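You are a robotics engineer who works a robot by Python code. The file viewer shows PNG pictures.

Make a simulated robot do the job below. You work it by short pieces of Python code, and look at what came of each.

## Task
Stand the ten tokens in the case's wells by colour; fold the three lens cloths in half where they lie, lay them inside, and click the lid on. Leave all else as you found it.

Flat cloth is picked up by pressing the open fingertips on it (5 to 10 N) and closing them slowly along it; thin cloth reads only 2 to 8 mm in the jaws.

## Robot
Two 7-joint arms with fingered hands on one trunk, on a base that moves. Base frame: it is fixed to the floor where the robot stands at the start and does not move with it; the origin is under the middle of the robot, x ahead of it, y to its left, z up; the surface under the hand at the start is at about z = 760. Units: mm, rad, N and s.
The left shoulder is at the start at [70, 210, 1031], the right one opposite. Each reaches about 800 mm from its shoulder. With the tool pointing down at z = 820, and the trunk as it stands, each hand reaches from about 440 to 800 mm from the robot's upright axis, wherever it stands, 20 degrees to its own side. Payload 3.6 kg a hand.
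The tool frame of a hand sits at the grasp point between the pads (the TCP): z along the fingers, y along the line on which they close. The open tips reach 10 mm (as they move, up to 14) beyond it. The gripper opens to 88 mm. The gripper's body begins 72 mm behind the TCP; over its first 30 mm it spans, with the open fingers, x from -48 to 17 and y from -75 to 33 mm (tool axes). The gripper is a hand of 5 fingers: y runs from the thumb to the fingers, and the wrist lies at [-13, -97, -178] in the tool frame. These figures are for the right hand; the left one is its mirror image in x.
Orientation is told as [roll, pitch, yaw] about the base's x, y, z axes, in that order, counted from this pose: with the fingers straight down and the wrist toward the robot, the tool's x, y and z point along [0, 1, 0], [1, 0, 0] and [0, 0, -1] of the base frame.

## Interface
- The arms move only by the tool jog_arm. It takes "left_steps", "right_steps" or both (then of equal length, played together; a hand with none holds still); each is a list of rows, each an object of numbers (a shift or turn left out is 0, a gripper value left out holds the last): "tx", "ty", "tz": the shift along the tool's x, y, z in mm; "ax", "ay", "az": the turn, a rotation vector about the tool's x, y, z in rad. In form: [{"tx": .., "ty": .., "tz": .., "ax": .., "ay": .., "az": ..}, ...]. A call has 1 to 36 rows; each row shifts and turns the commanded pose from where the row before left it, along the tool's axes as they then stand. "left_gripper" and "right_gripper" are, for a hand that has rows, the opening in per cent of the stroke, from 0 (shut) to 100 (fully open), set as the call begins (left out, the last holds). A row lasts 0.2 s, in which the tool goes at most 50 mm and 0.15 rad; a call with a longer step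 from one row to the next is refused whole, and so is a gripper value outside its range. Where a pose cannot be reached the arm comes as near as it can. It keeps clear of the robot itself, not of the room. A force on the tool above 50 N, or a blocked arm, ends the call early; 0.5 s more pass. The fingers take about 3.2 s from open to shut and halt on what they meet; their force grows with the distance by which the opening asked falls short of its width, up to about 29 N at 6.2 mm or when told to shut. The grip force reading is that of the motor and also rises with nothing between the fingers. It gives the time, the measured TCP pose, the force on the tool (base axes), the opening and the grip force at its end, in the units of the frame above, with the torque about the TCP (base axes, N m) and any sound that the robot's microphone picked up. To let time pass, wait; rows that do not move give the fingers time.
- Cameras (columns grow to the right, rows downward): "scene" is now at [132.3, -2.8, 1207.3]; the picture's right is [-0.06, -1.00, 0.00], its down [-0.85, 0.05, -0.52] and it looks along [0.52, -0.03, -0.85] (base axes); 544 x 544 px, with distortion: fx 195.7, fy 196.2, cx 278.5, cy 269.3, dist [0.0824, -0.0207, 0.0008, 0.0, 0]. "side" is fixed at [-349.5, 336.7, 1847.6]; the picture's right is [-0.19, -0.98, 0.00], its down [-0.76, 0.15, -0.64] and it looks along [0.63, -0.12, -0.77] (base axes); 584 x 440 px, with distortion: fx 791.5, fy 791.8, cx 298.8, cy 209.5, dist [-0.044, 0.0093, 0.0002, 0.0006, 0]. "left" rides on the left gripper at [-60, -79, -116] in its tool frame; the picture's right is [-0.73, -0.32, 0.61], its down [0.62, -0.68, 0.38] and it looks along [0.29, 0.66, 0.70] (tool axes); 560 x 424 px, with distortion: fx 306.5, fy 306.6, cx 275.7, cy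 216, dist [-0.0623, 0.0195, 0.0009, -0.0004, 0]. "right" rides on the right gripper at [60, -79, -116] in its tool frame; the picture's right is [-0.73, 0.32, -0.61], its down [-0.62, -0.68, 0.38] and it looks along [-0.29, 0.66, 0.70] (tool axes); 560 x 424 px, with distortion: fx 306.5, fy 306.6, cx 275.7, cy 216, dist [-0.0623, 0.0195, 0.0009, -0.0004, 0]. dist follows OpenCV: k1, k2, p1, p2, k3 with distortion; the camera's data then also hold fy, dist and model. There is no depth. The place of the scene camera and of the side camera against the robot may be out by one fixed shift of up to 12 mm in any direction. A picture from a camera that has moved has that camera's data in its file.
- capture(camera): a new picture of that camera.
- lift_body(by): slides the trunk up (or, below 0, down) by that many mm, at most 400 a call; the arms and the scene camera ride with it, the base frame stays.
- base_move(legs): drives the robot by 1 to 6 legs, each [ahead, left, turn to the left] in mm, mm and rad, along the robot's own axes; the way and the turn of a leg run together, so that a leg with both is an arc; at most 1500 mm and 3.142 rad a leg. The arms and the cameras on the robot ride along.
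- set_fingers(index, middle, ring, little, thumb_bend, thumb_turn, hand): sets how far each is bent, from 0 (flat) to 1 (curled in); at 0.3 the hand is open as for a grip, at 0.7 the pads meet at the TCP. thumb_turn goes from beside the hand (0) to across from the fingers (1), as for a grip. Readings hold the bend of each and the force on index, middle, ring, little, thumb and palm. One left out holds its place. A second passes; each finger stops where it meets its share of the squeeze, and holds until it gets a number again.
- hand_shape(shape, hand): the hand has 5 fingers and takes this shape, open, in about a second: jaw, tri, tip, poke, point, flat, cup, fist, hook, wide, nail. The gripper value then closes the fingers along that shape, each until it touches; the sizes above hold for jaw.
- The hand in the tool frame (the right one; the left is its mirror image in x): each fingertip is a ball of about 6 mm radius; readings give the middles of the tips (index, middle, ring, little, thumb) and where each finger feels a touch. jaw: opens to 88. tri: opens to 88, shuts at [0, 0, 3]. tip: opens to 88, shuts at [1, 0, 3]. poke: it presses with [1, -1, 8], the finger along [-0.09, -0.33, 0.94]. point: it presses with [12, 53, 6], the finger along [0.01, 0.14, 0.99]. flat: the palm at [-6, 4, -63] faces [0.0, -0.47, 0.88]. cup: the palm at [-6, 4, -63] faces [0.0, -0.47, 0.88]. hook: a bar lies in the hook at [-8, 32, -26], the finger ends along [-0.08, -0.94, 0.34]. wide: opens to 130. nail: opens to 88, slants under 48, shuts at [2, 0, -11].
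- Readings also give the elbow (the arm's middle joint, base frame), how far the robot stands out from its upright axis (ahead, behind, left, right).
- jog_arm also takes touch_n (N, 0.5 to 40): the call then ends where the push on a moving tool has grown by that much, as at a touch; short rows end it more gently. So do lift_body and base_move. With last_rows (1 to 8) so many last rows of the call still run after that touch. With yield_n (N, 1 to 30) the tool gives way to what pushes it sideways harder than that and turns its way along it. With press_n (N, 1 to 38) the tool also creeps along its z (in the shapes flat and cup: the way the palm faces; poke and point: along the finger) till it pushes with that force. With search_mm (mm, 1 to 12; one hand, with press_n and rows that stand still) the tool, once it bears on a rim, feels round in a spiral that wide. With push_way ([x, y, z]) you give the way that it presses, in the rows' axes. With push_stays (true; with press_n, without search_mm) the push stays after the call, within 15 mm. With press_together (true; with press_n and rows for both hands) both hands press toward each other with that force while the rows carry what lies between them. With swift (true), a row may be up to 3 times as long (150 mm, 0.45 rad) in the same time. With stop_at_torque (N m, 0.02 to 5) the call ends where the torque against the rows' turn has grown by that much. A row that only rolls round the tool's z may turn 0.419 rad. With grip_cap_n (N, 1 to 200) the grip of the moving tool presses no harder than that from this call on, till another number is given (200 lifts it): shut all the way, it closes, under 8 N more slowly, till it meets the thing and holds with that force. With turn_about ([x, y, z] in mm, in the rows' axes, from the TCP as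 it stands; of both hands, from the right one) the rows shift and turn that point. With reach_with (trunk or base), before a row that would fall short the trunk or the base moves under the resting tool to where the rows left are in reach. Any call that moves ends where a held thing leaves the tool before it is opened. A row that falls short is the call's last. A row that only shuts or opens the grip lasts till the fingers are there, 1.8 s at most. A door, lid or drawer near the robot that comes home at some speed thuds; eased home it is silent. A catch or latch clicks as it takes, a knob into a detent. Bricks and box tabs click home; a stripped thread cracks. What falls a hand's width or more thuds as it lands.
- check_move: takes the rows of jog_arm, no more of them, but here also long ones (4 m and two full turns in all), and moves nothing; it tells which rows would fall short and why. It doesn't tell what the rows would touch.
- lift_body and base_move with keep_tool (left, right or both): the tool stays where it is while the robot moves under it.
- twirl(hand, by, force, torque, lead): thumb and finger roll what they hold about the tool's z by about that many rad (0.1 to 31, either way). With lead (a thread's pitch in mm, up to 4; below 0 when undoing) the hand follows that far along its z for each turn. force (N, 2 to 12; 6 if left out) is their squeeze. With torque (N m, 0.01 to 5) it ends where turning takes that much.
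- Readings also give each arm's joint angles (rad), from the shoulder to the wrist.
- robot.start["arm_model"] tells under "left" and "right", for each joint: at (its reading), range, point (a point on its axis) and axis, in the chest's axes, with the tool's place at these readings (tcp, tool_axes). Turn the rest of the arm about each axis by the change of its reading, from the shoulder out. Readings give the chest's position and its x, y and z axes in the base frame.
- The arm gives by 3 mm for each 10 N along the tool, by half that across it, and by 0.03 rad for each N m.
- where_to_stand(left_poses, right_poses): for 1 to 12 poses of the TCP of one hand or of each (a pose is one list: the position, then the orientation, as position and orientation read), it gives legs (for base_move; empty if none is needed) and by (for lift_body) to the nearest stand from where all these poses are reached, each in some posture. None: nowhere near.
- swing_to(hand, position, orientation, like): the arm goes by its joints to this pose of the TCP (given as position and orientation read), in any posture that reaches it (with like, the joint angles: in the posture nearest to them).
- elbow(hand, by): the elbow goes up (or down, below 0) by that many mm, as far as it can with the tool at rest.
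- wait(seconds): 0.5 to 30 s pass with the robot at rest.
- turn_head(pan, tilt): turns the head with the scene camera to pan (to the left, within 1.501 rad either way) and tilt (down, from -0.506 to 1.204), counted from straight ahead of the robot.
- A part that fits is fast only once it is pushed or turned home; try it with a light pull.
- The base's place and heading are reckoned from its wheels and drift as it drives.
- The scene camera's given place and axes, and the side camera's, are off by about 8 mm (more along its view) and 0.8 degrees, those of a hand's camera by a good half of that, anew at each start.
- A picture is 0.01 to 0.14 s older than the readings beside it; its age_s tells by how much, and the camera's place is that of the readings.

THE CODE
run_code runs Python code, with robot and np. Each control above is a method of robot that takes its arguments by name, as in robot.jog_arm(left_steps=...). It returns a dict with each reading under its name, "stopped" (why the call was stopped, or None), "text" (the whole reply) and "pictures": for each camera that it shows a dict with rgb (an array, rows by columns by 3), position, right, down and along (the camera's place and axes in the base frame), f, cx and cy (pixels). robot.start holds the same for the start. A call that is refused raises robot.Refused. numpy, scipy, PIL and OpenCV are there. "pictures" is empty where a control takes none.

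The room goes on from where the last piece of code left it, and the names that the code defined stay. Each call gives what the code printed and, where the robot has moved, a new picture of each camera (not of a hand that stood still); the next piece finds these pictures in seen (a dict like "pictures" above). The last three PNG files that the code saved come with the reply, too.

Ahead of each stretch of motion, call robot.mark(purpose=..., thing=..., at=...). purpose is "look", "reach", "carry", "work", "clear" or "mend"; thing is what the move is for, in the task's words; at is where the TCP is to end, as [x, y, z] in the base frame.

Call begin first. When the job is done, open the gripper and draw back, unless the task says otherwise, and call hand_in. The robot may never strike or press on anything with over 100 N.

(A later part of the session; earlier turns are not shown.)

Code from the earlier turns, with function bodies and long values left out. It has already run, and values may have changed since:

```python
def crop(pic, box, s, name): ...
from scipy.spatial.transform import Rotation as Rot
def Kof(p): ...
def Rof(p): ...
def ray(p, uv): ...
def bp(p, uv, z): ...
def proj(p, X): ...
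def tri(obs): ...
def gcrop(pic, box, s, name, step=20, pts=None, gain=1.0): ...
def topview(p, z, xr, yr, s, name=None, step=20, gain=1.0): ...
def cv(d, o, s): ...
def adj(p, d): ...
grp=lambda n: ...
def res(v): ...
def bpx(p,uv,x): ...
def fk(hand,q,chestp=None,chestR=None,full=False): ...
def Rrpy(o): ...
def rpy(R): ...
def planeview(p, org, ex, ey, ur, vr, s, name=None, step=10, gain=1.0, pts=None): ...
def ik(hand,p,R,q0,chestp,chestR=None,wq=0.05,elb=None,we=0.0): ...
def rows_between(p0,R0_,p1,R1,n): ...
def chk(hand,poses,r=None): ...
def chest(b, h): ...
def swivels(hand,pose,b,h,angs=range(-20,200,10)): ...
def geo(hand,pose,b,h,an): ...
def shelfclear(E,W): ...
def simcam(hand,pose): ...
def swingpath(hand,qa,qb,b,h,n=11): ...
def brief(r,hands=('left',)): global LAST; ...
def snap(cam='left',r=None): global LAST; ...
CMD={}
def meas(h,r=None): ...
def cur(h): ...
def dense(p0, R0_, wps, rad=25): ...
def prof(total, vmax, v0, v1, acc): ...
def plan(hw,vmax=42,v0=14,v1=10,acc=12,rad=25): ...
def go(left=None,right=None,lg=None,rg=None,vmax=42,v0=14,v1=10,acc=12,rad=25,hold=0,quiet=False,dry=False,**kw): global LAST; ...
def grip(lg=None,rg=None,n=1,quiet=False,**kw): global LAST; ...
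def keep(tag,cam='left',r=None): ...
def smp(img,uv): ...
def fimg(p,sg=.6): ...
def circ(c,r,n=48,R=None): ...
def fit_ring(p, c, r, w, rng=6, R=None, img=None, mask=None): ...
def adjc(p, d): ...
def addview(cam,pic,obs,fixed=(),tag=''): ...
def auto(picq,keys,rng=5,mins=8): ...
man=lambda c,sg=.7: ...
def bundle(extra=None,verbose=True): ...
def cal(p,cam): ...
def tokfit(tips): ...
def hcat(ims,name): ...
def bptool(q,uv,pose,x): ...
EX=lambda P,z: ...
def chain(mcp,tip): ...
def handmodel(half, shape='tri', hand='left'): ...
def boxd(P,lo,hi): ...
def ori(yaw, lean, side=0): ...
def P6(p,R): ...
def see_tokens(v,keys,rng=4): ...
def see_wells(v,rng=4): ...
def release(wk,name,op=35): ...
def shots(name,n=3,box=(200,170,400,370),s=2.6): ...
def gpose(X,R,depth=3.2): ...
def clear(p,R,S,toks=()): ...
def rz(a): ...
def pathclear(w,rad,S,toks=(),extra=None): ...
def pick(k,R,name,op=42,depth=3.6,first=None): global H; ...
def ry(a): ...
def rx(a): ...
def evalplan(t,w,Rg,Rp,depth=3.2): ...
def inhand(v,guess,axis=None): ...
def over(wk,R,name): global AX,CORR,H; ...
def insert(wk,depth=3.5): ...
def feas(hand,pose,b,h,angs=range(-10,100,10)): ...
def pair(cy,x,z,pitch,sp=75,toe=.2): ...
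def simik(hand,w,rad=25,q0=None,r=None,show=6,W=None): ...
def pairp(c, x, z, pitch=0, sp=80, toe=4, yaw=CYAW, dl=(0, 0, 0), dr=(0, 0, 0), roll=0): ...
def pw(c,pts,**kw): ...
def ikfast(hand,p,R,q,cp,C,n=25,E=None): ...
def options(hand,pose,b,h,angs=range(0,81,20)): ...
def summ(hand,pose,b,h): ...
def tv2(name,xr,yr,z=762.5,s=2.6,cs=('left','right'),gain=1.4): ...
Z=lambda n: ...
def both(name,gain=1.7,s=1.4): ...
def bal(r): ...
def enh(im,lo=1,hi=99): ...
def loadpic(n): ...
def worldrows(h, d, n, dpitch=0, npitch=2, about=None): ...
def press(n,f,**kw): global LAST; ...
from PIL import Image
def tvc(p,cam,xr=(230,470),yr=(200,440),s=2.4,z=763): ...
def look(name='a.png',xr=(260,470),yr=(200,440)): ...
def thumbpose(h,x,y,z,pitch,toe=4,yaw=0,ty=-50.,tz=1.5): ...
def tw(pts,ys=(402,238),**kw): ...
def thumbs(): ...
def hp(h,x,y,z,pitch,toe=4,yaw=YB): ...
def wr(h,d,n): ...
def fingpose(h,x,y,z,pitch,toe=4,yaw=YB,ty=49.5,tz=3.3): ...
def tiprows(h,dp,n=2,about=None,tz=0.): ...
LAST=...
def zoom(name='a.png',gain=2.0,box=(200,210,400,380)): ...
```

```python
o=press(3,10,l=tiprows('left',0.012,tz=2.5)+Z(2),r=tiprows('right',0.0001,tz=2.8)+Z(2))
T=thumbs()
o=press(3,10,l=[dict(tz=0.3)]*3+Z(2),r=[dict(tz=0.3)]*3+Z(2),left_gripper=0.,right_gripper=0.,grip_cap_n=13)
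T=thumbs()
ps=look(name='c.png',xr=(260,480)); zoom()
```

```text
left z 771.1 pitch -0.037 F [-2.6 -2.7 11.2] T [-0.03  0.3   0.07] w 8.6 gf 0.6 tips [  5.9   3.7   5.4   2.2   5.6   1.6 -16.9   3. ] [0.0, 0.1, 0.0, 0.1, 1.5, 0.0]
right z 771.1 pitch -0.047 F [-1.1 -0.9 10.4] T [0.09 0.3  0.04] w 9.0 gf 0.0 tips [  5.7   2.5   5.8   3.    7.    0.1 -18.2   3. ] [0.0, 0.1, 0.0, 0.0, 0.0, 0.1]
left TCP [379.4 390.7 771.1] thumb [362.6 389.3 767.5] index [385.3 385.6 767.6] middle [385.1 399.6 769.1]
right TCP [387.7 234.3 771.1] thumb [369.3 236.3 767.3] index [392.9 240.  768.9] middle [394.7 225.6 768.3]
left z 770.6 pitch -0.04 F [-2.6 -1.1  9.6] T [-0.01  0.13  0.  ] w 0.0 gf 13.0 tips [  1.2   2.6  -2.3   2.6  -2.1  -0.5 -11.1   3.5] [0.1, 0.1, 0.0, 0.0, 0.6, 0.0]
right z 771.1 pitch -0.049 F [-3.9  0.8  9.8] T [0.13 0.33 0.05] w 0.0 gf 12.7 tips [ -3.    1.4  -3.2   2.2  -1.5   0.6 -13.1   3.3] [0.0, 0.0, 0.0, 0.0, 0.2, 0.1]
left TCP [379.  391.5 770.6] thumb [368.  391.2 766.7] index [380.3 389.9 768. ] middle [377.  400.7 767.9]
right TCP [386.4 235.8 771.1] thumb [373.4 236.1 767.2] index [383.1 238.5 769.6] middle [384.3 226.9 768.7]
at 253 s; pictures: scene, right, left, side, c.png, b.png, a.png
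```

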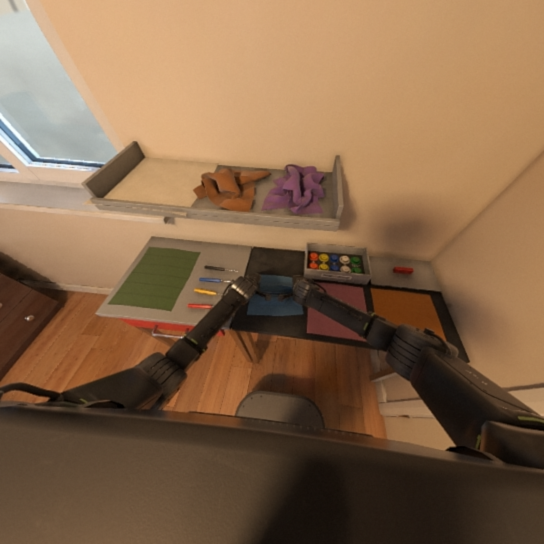

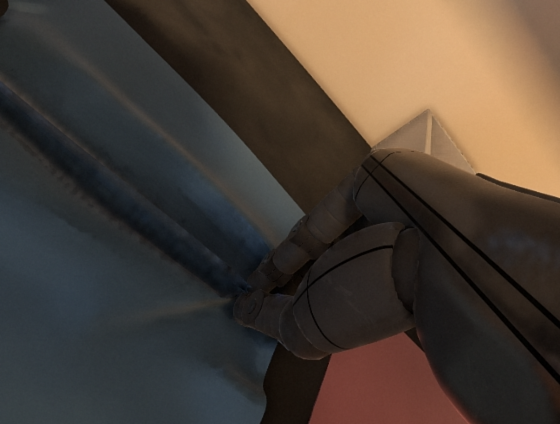

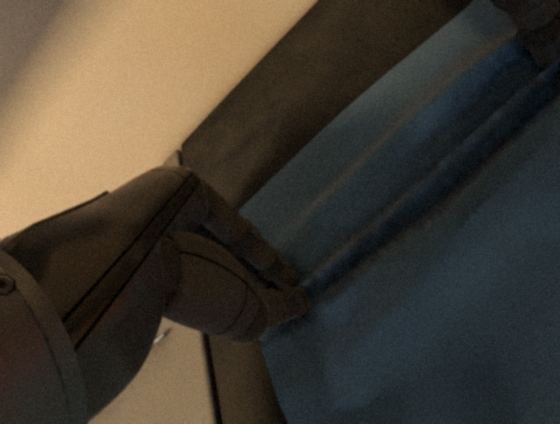

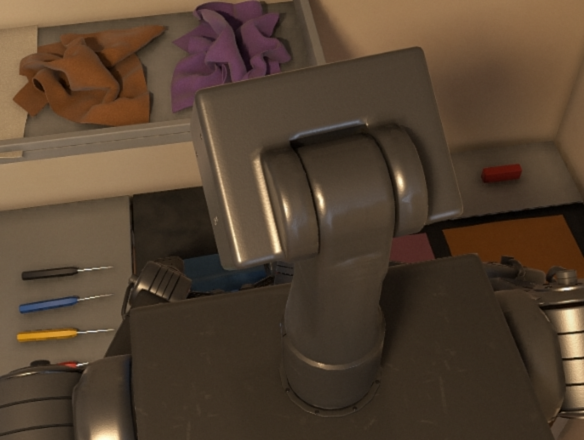

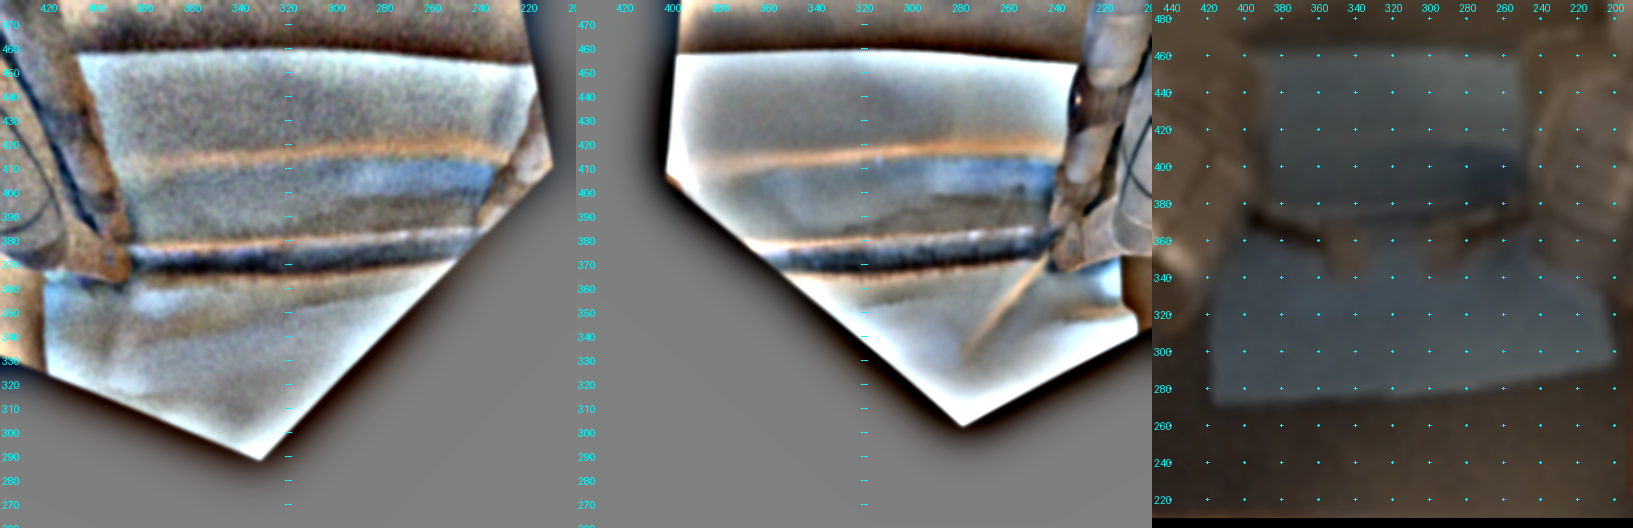

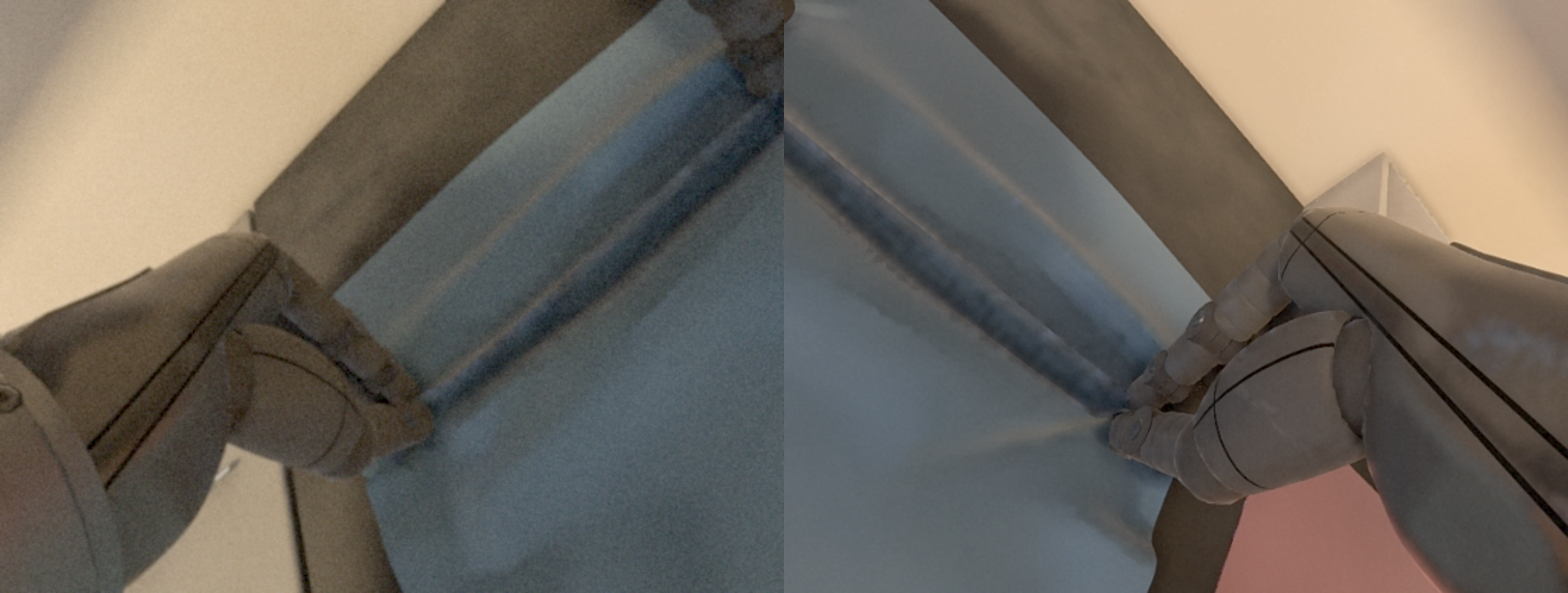

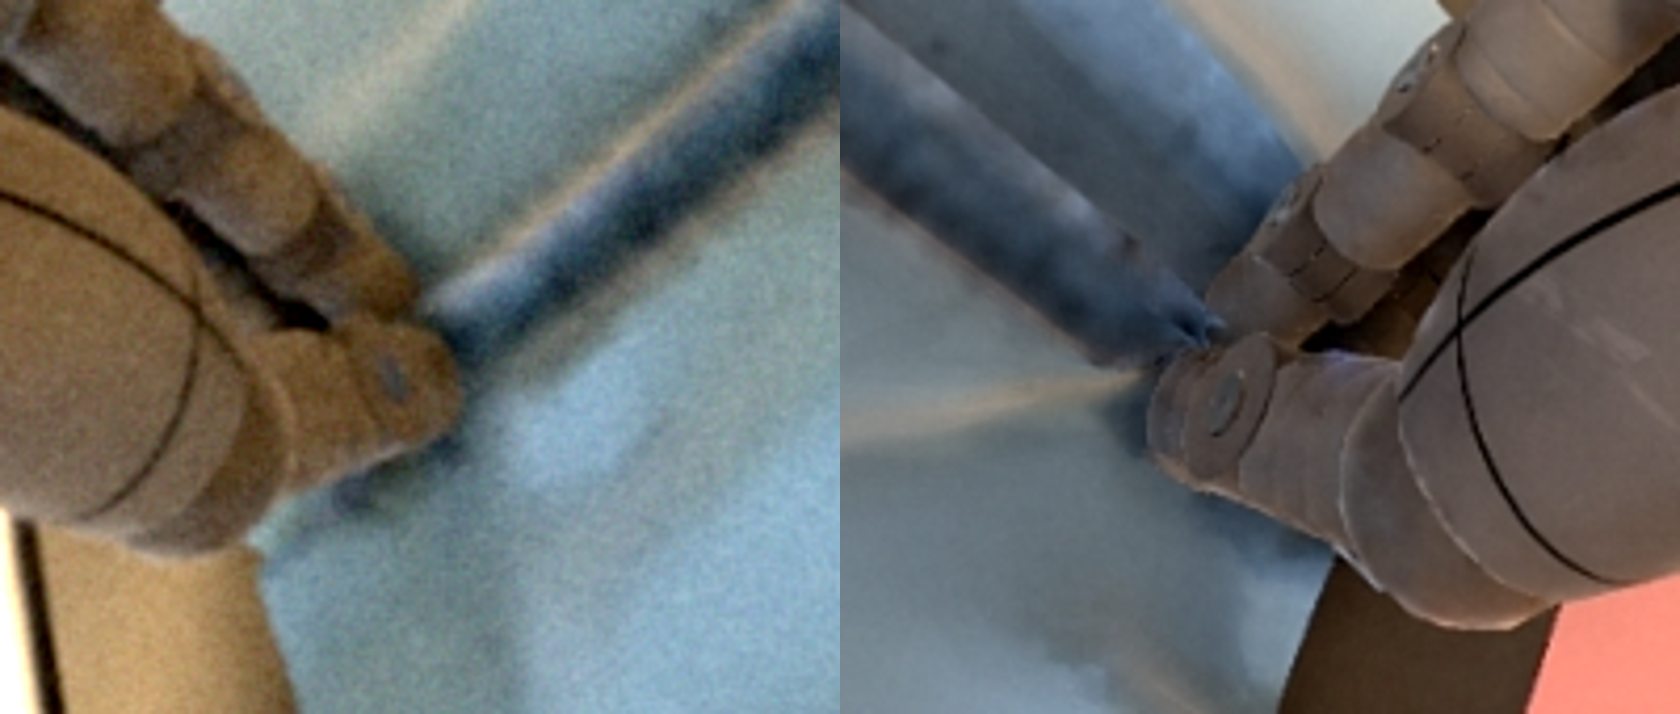

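```python
robot.mark(purpose='work',thing='blue lens cloth',at=[379,392,795])
r=robot.jog_arm(left_steps=wr('left',(0,0,4),2)+wr('left',(-1,0,23),4),right_steps=wr('right',(0,0,4),2)+wr('right',(-1,0,23),4)); LAST=r; CMD.clear(); bal(r)
T=thumbs()
ps=look(name='c.png',xr=(260,480)); zoom()
```

```text
left z 793.3 pitch -0.038 F [ 0.1 -0.5  0.6] T [ 0.02  0.05 -0.01] w 0.0 gf 13.0 tips [ 2.3  2.3 -2.3  2.6 -2.1 -0.5 -9.3  3.2] [0.1, 0.1, 0.0, 0.1, 0.1, 0.1]
right z 793.4 pitch -0.051 F [ 0.4 -0.3 -0.7] T [0.12 0.   0.03] w 0.0 gf 12.9 tips [ -0.1   1.8  -3.2   2.2  -1.5   0.6 -12.5   3.5] [0.1, 0.0, 0.0, 0.1, 0.0, 0.0]
left TCP [379.5 392.6 793.3] thumb [370.3 389.8 789.7] index [381.8 388.  791.1] middle [377.5 401.8 790.7]
right TCP [387.4 234.2 793.4] thumb [374.9 234.8 789.3] index [387.2 236.3 791.6] middle [385.3 225.3 791. ]
at 255 s; pictures: scene, right, left, side, c.png, b.png, a.png
```

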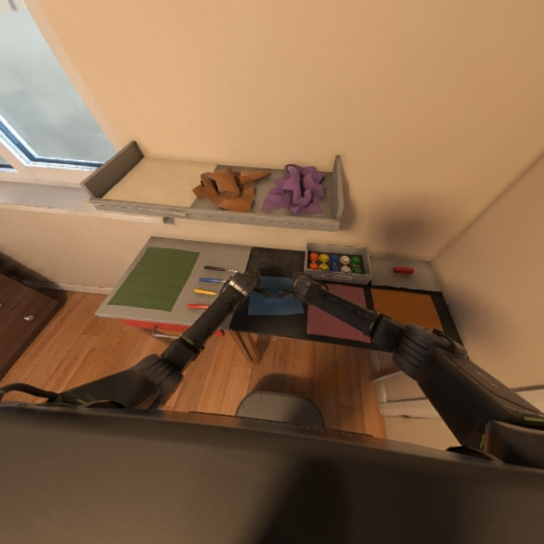

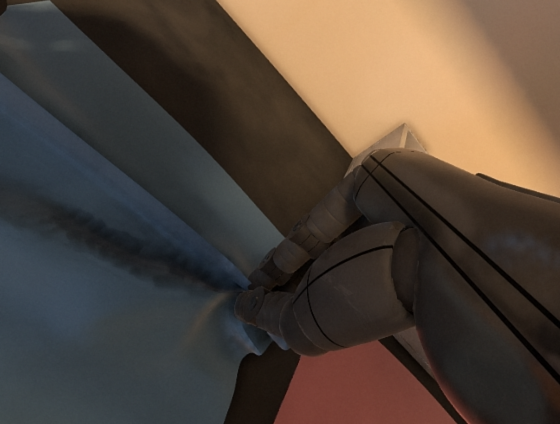

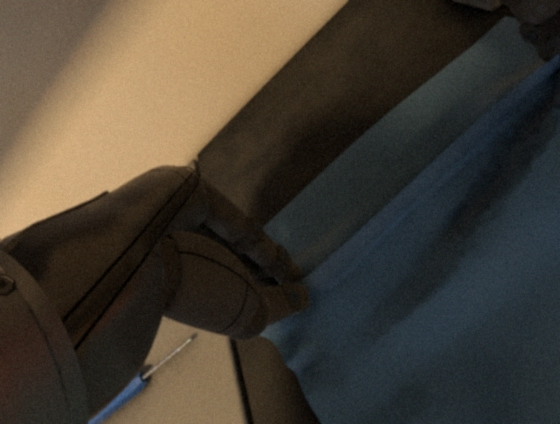

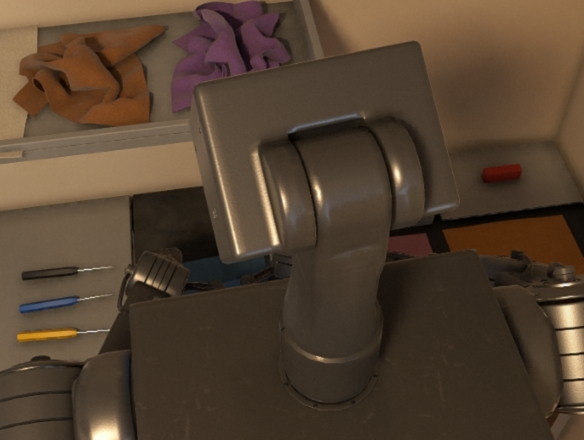

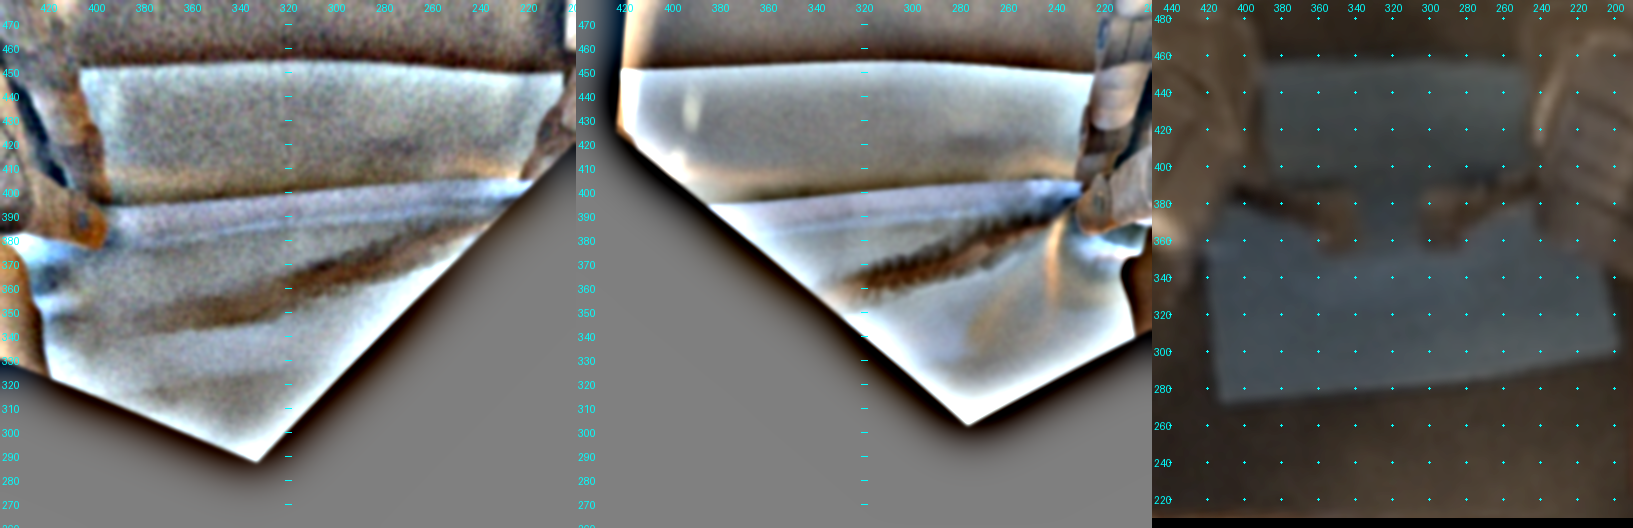

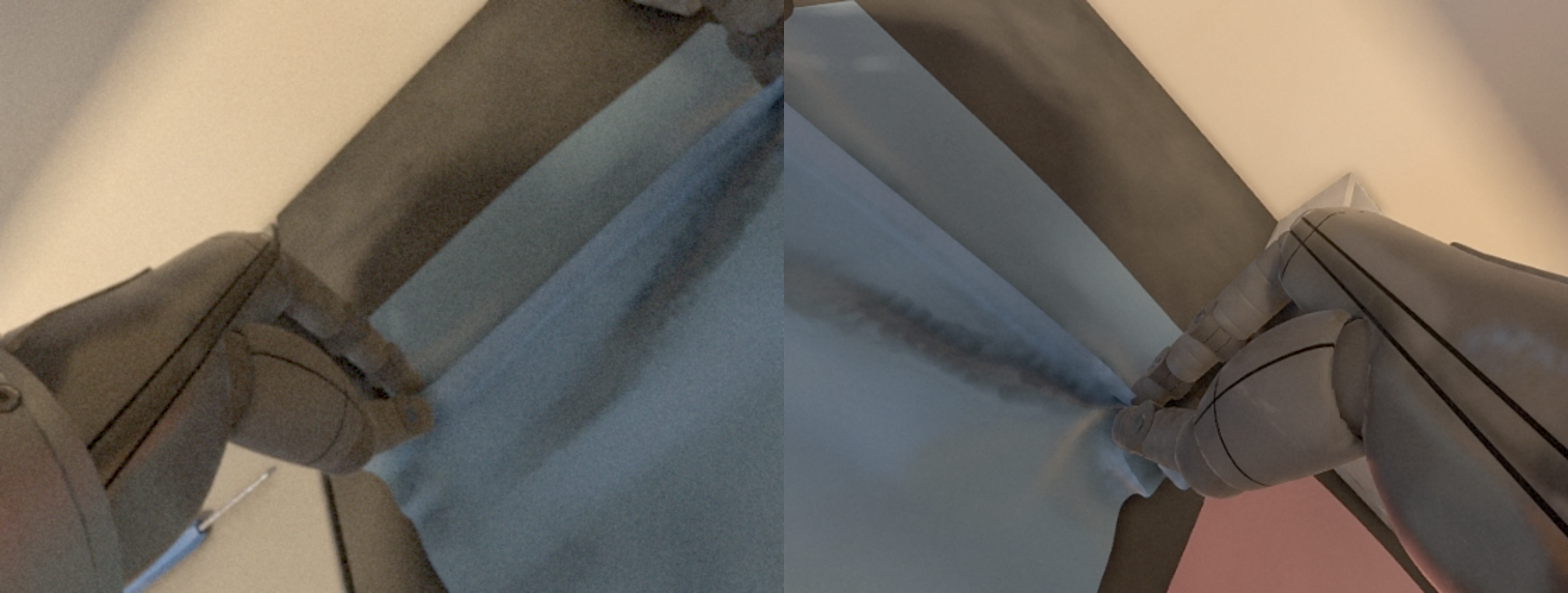

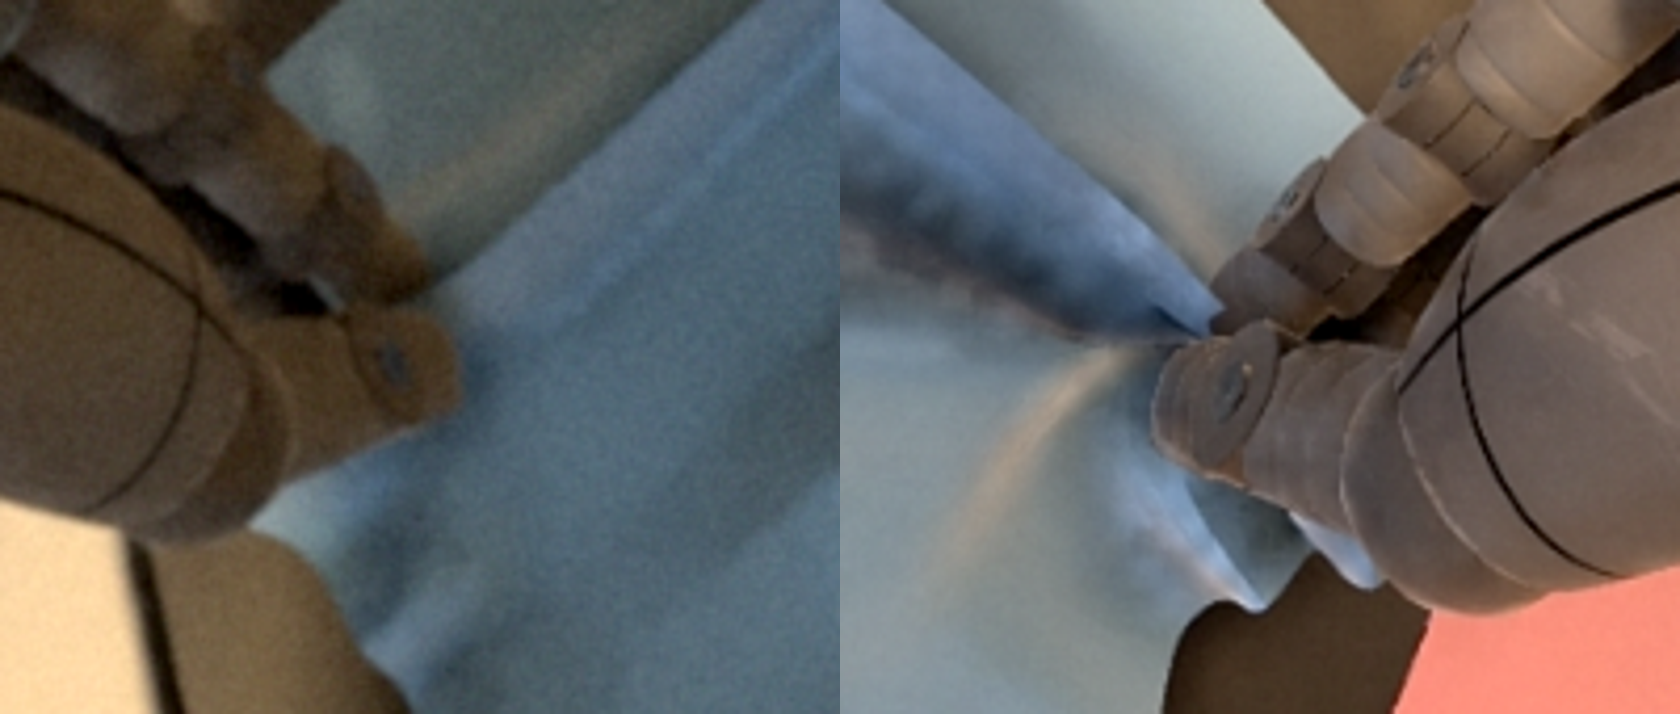

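```python
CMD.clear()
pl,Rl=meas('left'); pr,Rr=meas('right')
def hold2(x,z,pitch,c=None,yaw=None,sp=None,toe=4):
    return pairp(np.array([x,c]),0,z,pitch,sp=sp,yaw=yaw,toe=toe)
pts=[hold2(384,835,4,313.4,2.0,79.6),hold2(392,880,9,314,0.5,80),hold2(400,898,11,315,-1,80)]
w=dict(left=[p[0] for p in pts],right=[p[1] for p in pts])
go(**w,dry=True)
r=go(**w,vmax=16,v0=8,v1=6,acc=5,rad=20,hold=1)
ps={c:robot.capture(camera=c)['pictures'][c] for c in ('left','right','scene')}
hcat([gcrop(ps[c],(0,0,560,424),1.4,None,0,gain=1.7) for c in ('left','right')],'b.png')
gcrop(ps['scene'],(220,240,340,350),7,'a.png',20,gain=1.5)
```

```text
6 rows every row is in reach
left fingertips at the last pose, as now bent (base frame): [[404.0, 390.0, 895.0], [401.0, 404.0, 895.0], [402.0, 418.0, 897.0], [403.0, 431.0, 908.0], [392.0, 393.0, 892.0]]
right fingertips at the last pose, as now bent (base frame): [[399.0, 237.0, 896.0], [397.0, 226.0, 896.0], [399.0, 212.0, 898.0], [400.0, 199.0, 909.0], [388.0, 236.0, 893.0]]
t 257.5 stopped=None
 left p [401.2, 394.9, 897.6] o [0.019, -0.188, -0.087] F [0.3, -0.5, 0.6] T [-0.06, 0.09, -0.1] w 0.0 gf 13.0 ff [0.0, 0.0, 0.1, 0.0, 0.0, 0.1]
   q [0.236, 0.304, -0.482, 1.77, -0.002, -1.082, 0.492] elb [18.0, 553.0, 1008.0]
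 right p [398.5, 235.0, 898.0] o [-0.01, -0.192, 0.058] F [0.5, 0.8, 0.4] T [0.01, 0.08, -0.01] w 0.0 gf 13.3 ff [0.0, 0.0, 0.0, 0.0, 0.1, 0.0]
   q [0.703, 0.384, -1.218, 1.655, 0.012, -1.215, 1.196] elb [121.0, -36.0, 1072.0]
  left joints allow a turn about the tool's z of: [3.491, -0.873] | right joints allow a turn about the tool's z of: [0.524, -1.222]
at 258 s; pictures: scene, right, left, side, b.png, a.png
```

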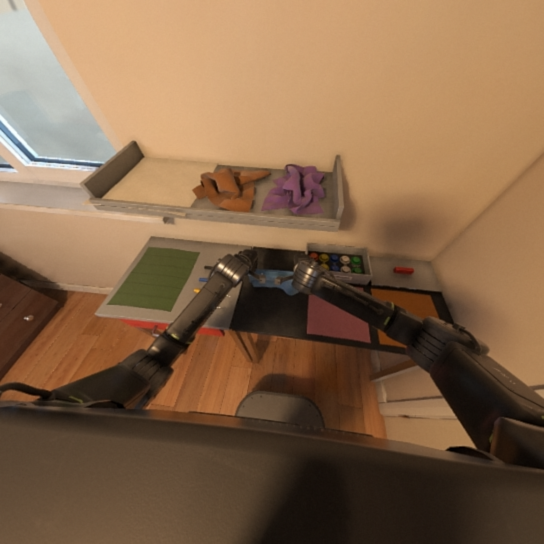

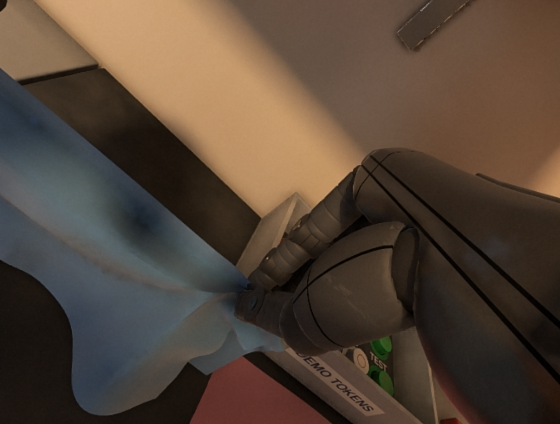

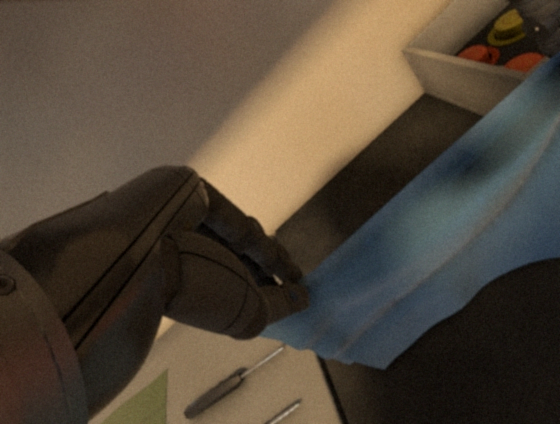

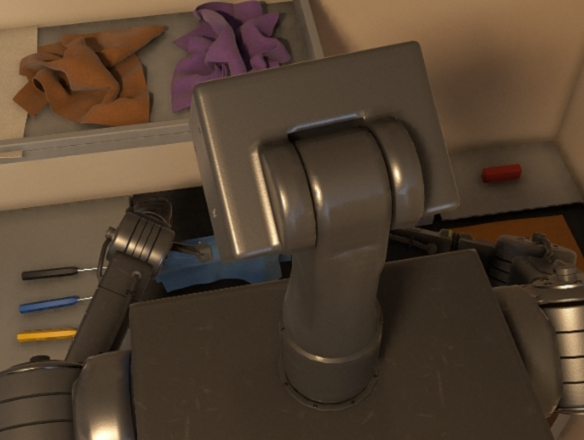

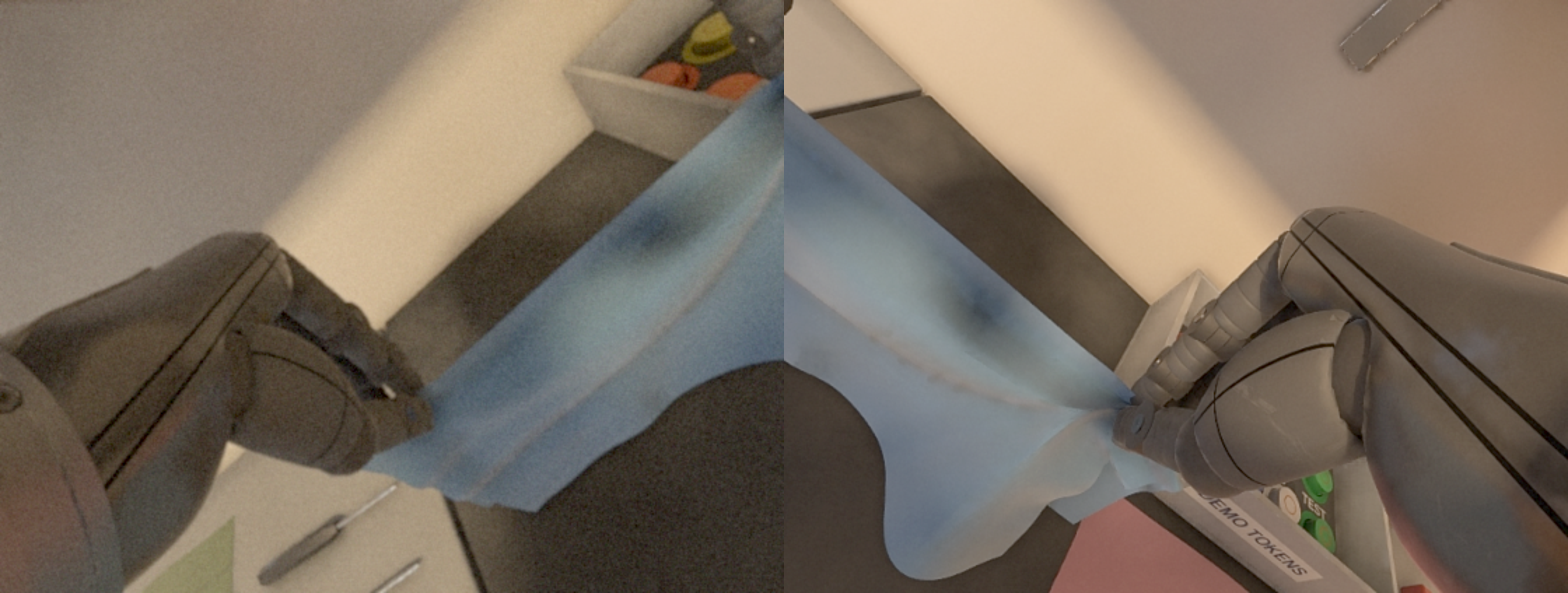

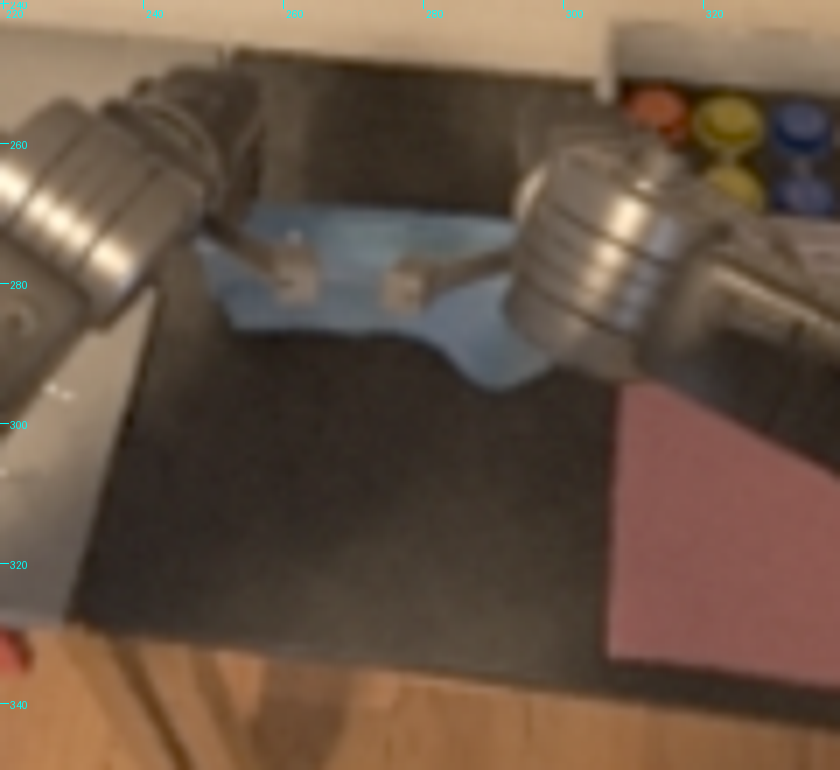

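```python
ps['side']=robot.capture(camera='side')['pictures']['side']
C={c:cal(ps[c],c) for c in ps}
gcrop(ps['side'],(140,220,310,310),6,'a.png',10,gain=1.5)
gcrop(ps['scene'],(235,255,315,305),12,'c.png',5,gain=1.5)
hcat([gcrop(ps['left'],(240,180,560,424),2.5,None,20,gain=1.7),gcrop(ps['right'],(0,180,320,424),2.5,None,20,gain=1.7)],'b.png')
```

```text
at 259 s; pictures: a.png, c.png, b.png
```

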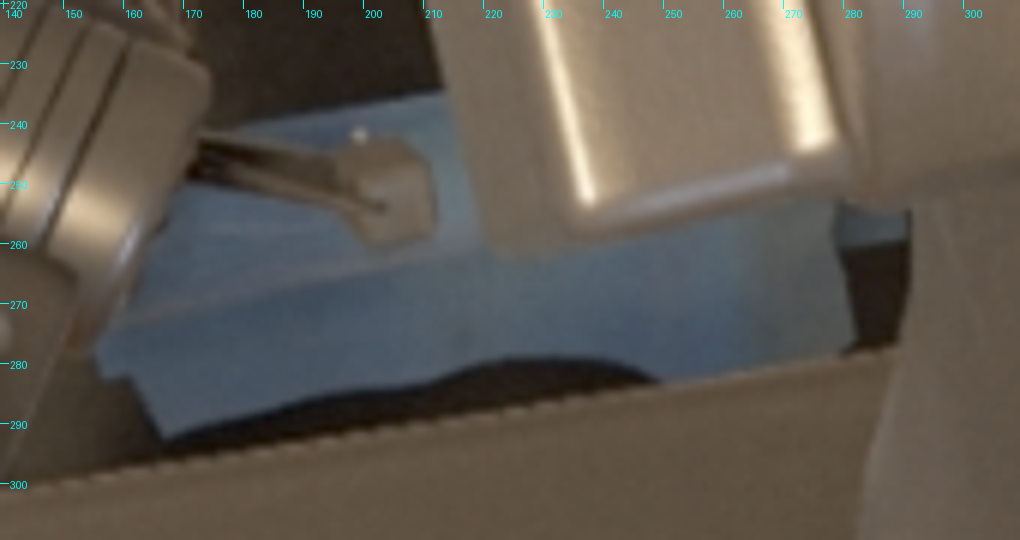

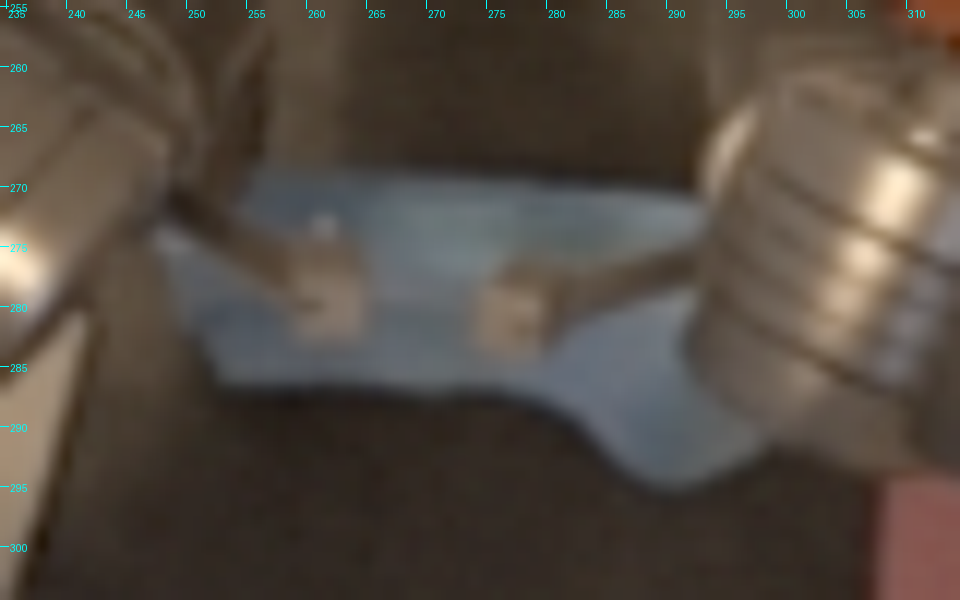

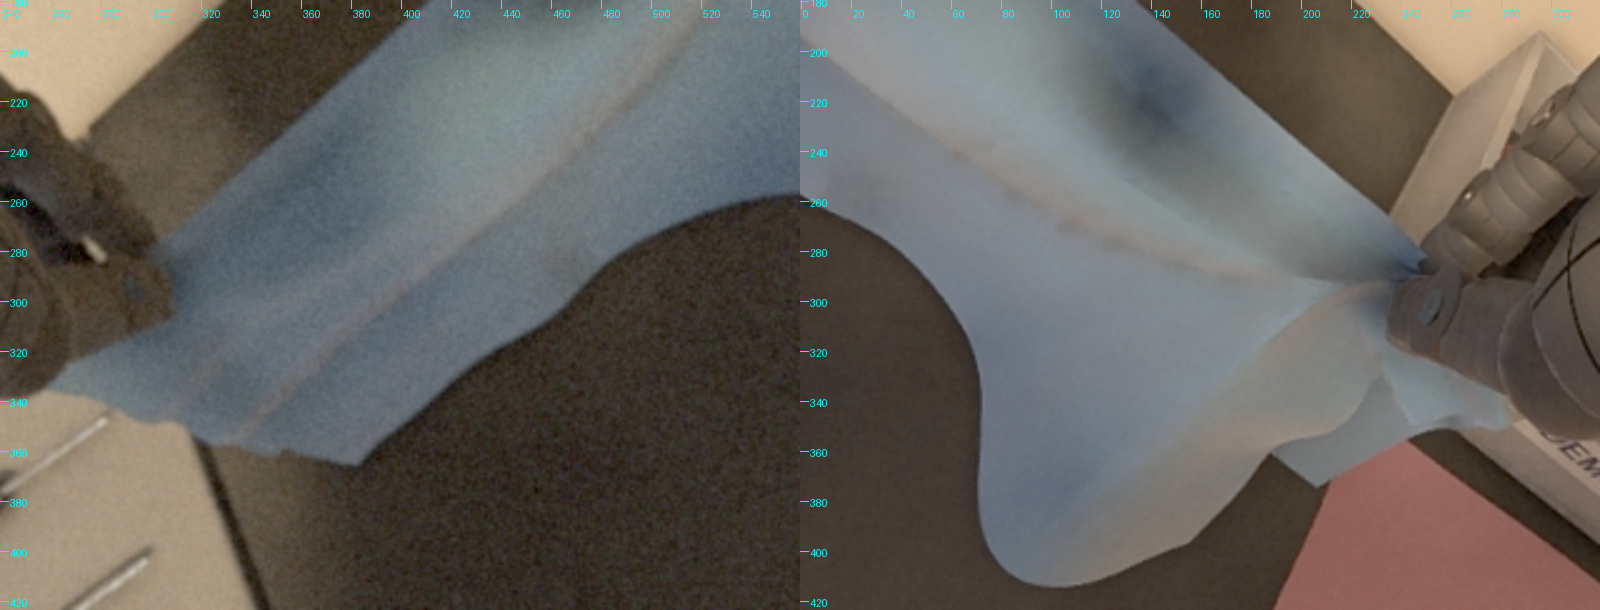

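```python
print('near-left corner',tri([(C['left'],(383,365.5)),(C['side'],(167,292.5)),(C['scene'],(252.5,286.5))]))
print('near-right corner',tri([(C['right'],(156,397)),(C['side'],(282,277))]))
print('far-right corner: ray from right cam')
for z in (820,810,800,790,780,770): 
    o_,d_=ray(C['right'],(207,374)); print(z,o_+d_*(z-o_[2])/d_[2])
print('flute',tri([(C['right'],(100,413)),(C['scene'],(290,295))]))
```

```text
near-left corner (array([389.1, 408.4, 776.8]), [1.4, 2.4, 2.9])
near-right corner (array([370.7, 220.8, 793.4]), [0.4, 0.4])
far-right corner: ray from right cam
820 [386.5 208.5 820. ]
810 [391.1 203.9 810. ]
800 [395.7 199.4 800. ]
790 [400.3 194.8 790. ]
780 [404.9 190.3 780. ]
770 [409.5 185.8 770. ]
flute (array([342.6, 252.7, 819.6]), [3.0, 3.0])
at 259 s; pictures: none, as the robot has not moved
```

```python
pts=[hold2(386,880,11,315.5,-1,80),hold2(346,852,12,317,-1.5,80.5),hold2(300,808,14,319,-2,81),hold2(270,779,15,320,-2,81)]
w=dict(left=[p[0] for p in pts],right=[p[1] for p in pts])
go(**w,dry=True)
robot.mark(purpose='work',thing='blue lens cloth',at=[272,401,779])
r=go(**w,vmax=17,v0=8,v1=6,acc=5,rad=20)
ps=look(name='c.png',xr=(220,440))
```

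```text
7 rows every row is in reach
left fingertips at the last pose, as now bent (base frame): [[275.0, 396.0, 776.0], [273.0, 410.0, 776.0], [273.0, 424.0, 778.0], [274.0, 437.0, 789.0], [264.0, 399.0, 773.0]]
right fingertips at the last pose, as now bent (base frame): [[268.0, 241.0, 777.0], [266.0, 230.0, 776.0], [268.0, 216.0, 779.0], [267.0, 203.0, 789.0], [257.0, 240.0, 773.0]]
t 261.7 stopped=None
 left p [272.4, 400.7, 779.1] o [0.017, -0.258, -0.106] F [0.6, -1.4, 0.8] T [-0.08, 0.11, -0.12] w 0.0 gf 13.3 ff [0.1, 0.1, 0.0, 0.0, 0.1, 0.2]
   q [-0.227, 0.319, -0.461, 1.778, -0.379, -0.646, 0.705] elb [-118.0, 558.0, 996.0]
 right p [267.5, 239.2, 779.3] o [-0.016, -0.264, 0.04] F [1.2, 2.7, 1.1] T [-0.03, 0.19, -0.04] w 0.0 gf 12.8 ff [0.0, 0.1, 0.0, 0.0, 0.1, 0.1]
   q [0.374, 0.396, -1.393, 1.644, -0.496, -1.185, 1.543] elb [35.0, -39.0, 1018.0]
  left joints allow a turn about the tool's z of: [1.222, -0.524] | right joints allow a turn about the tool's z of: [0.873, -1.92]
at 262 s; pictures: scene, right, left, side, c.png, b.png
```

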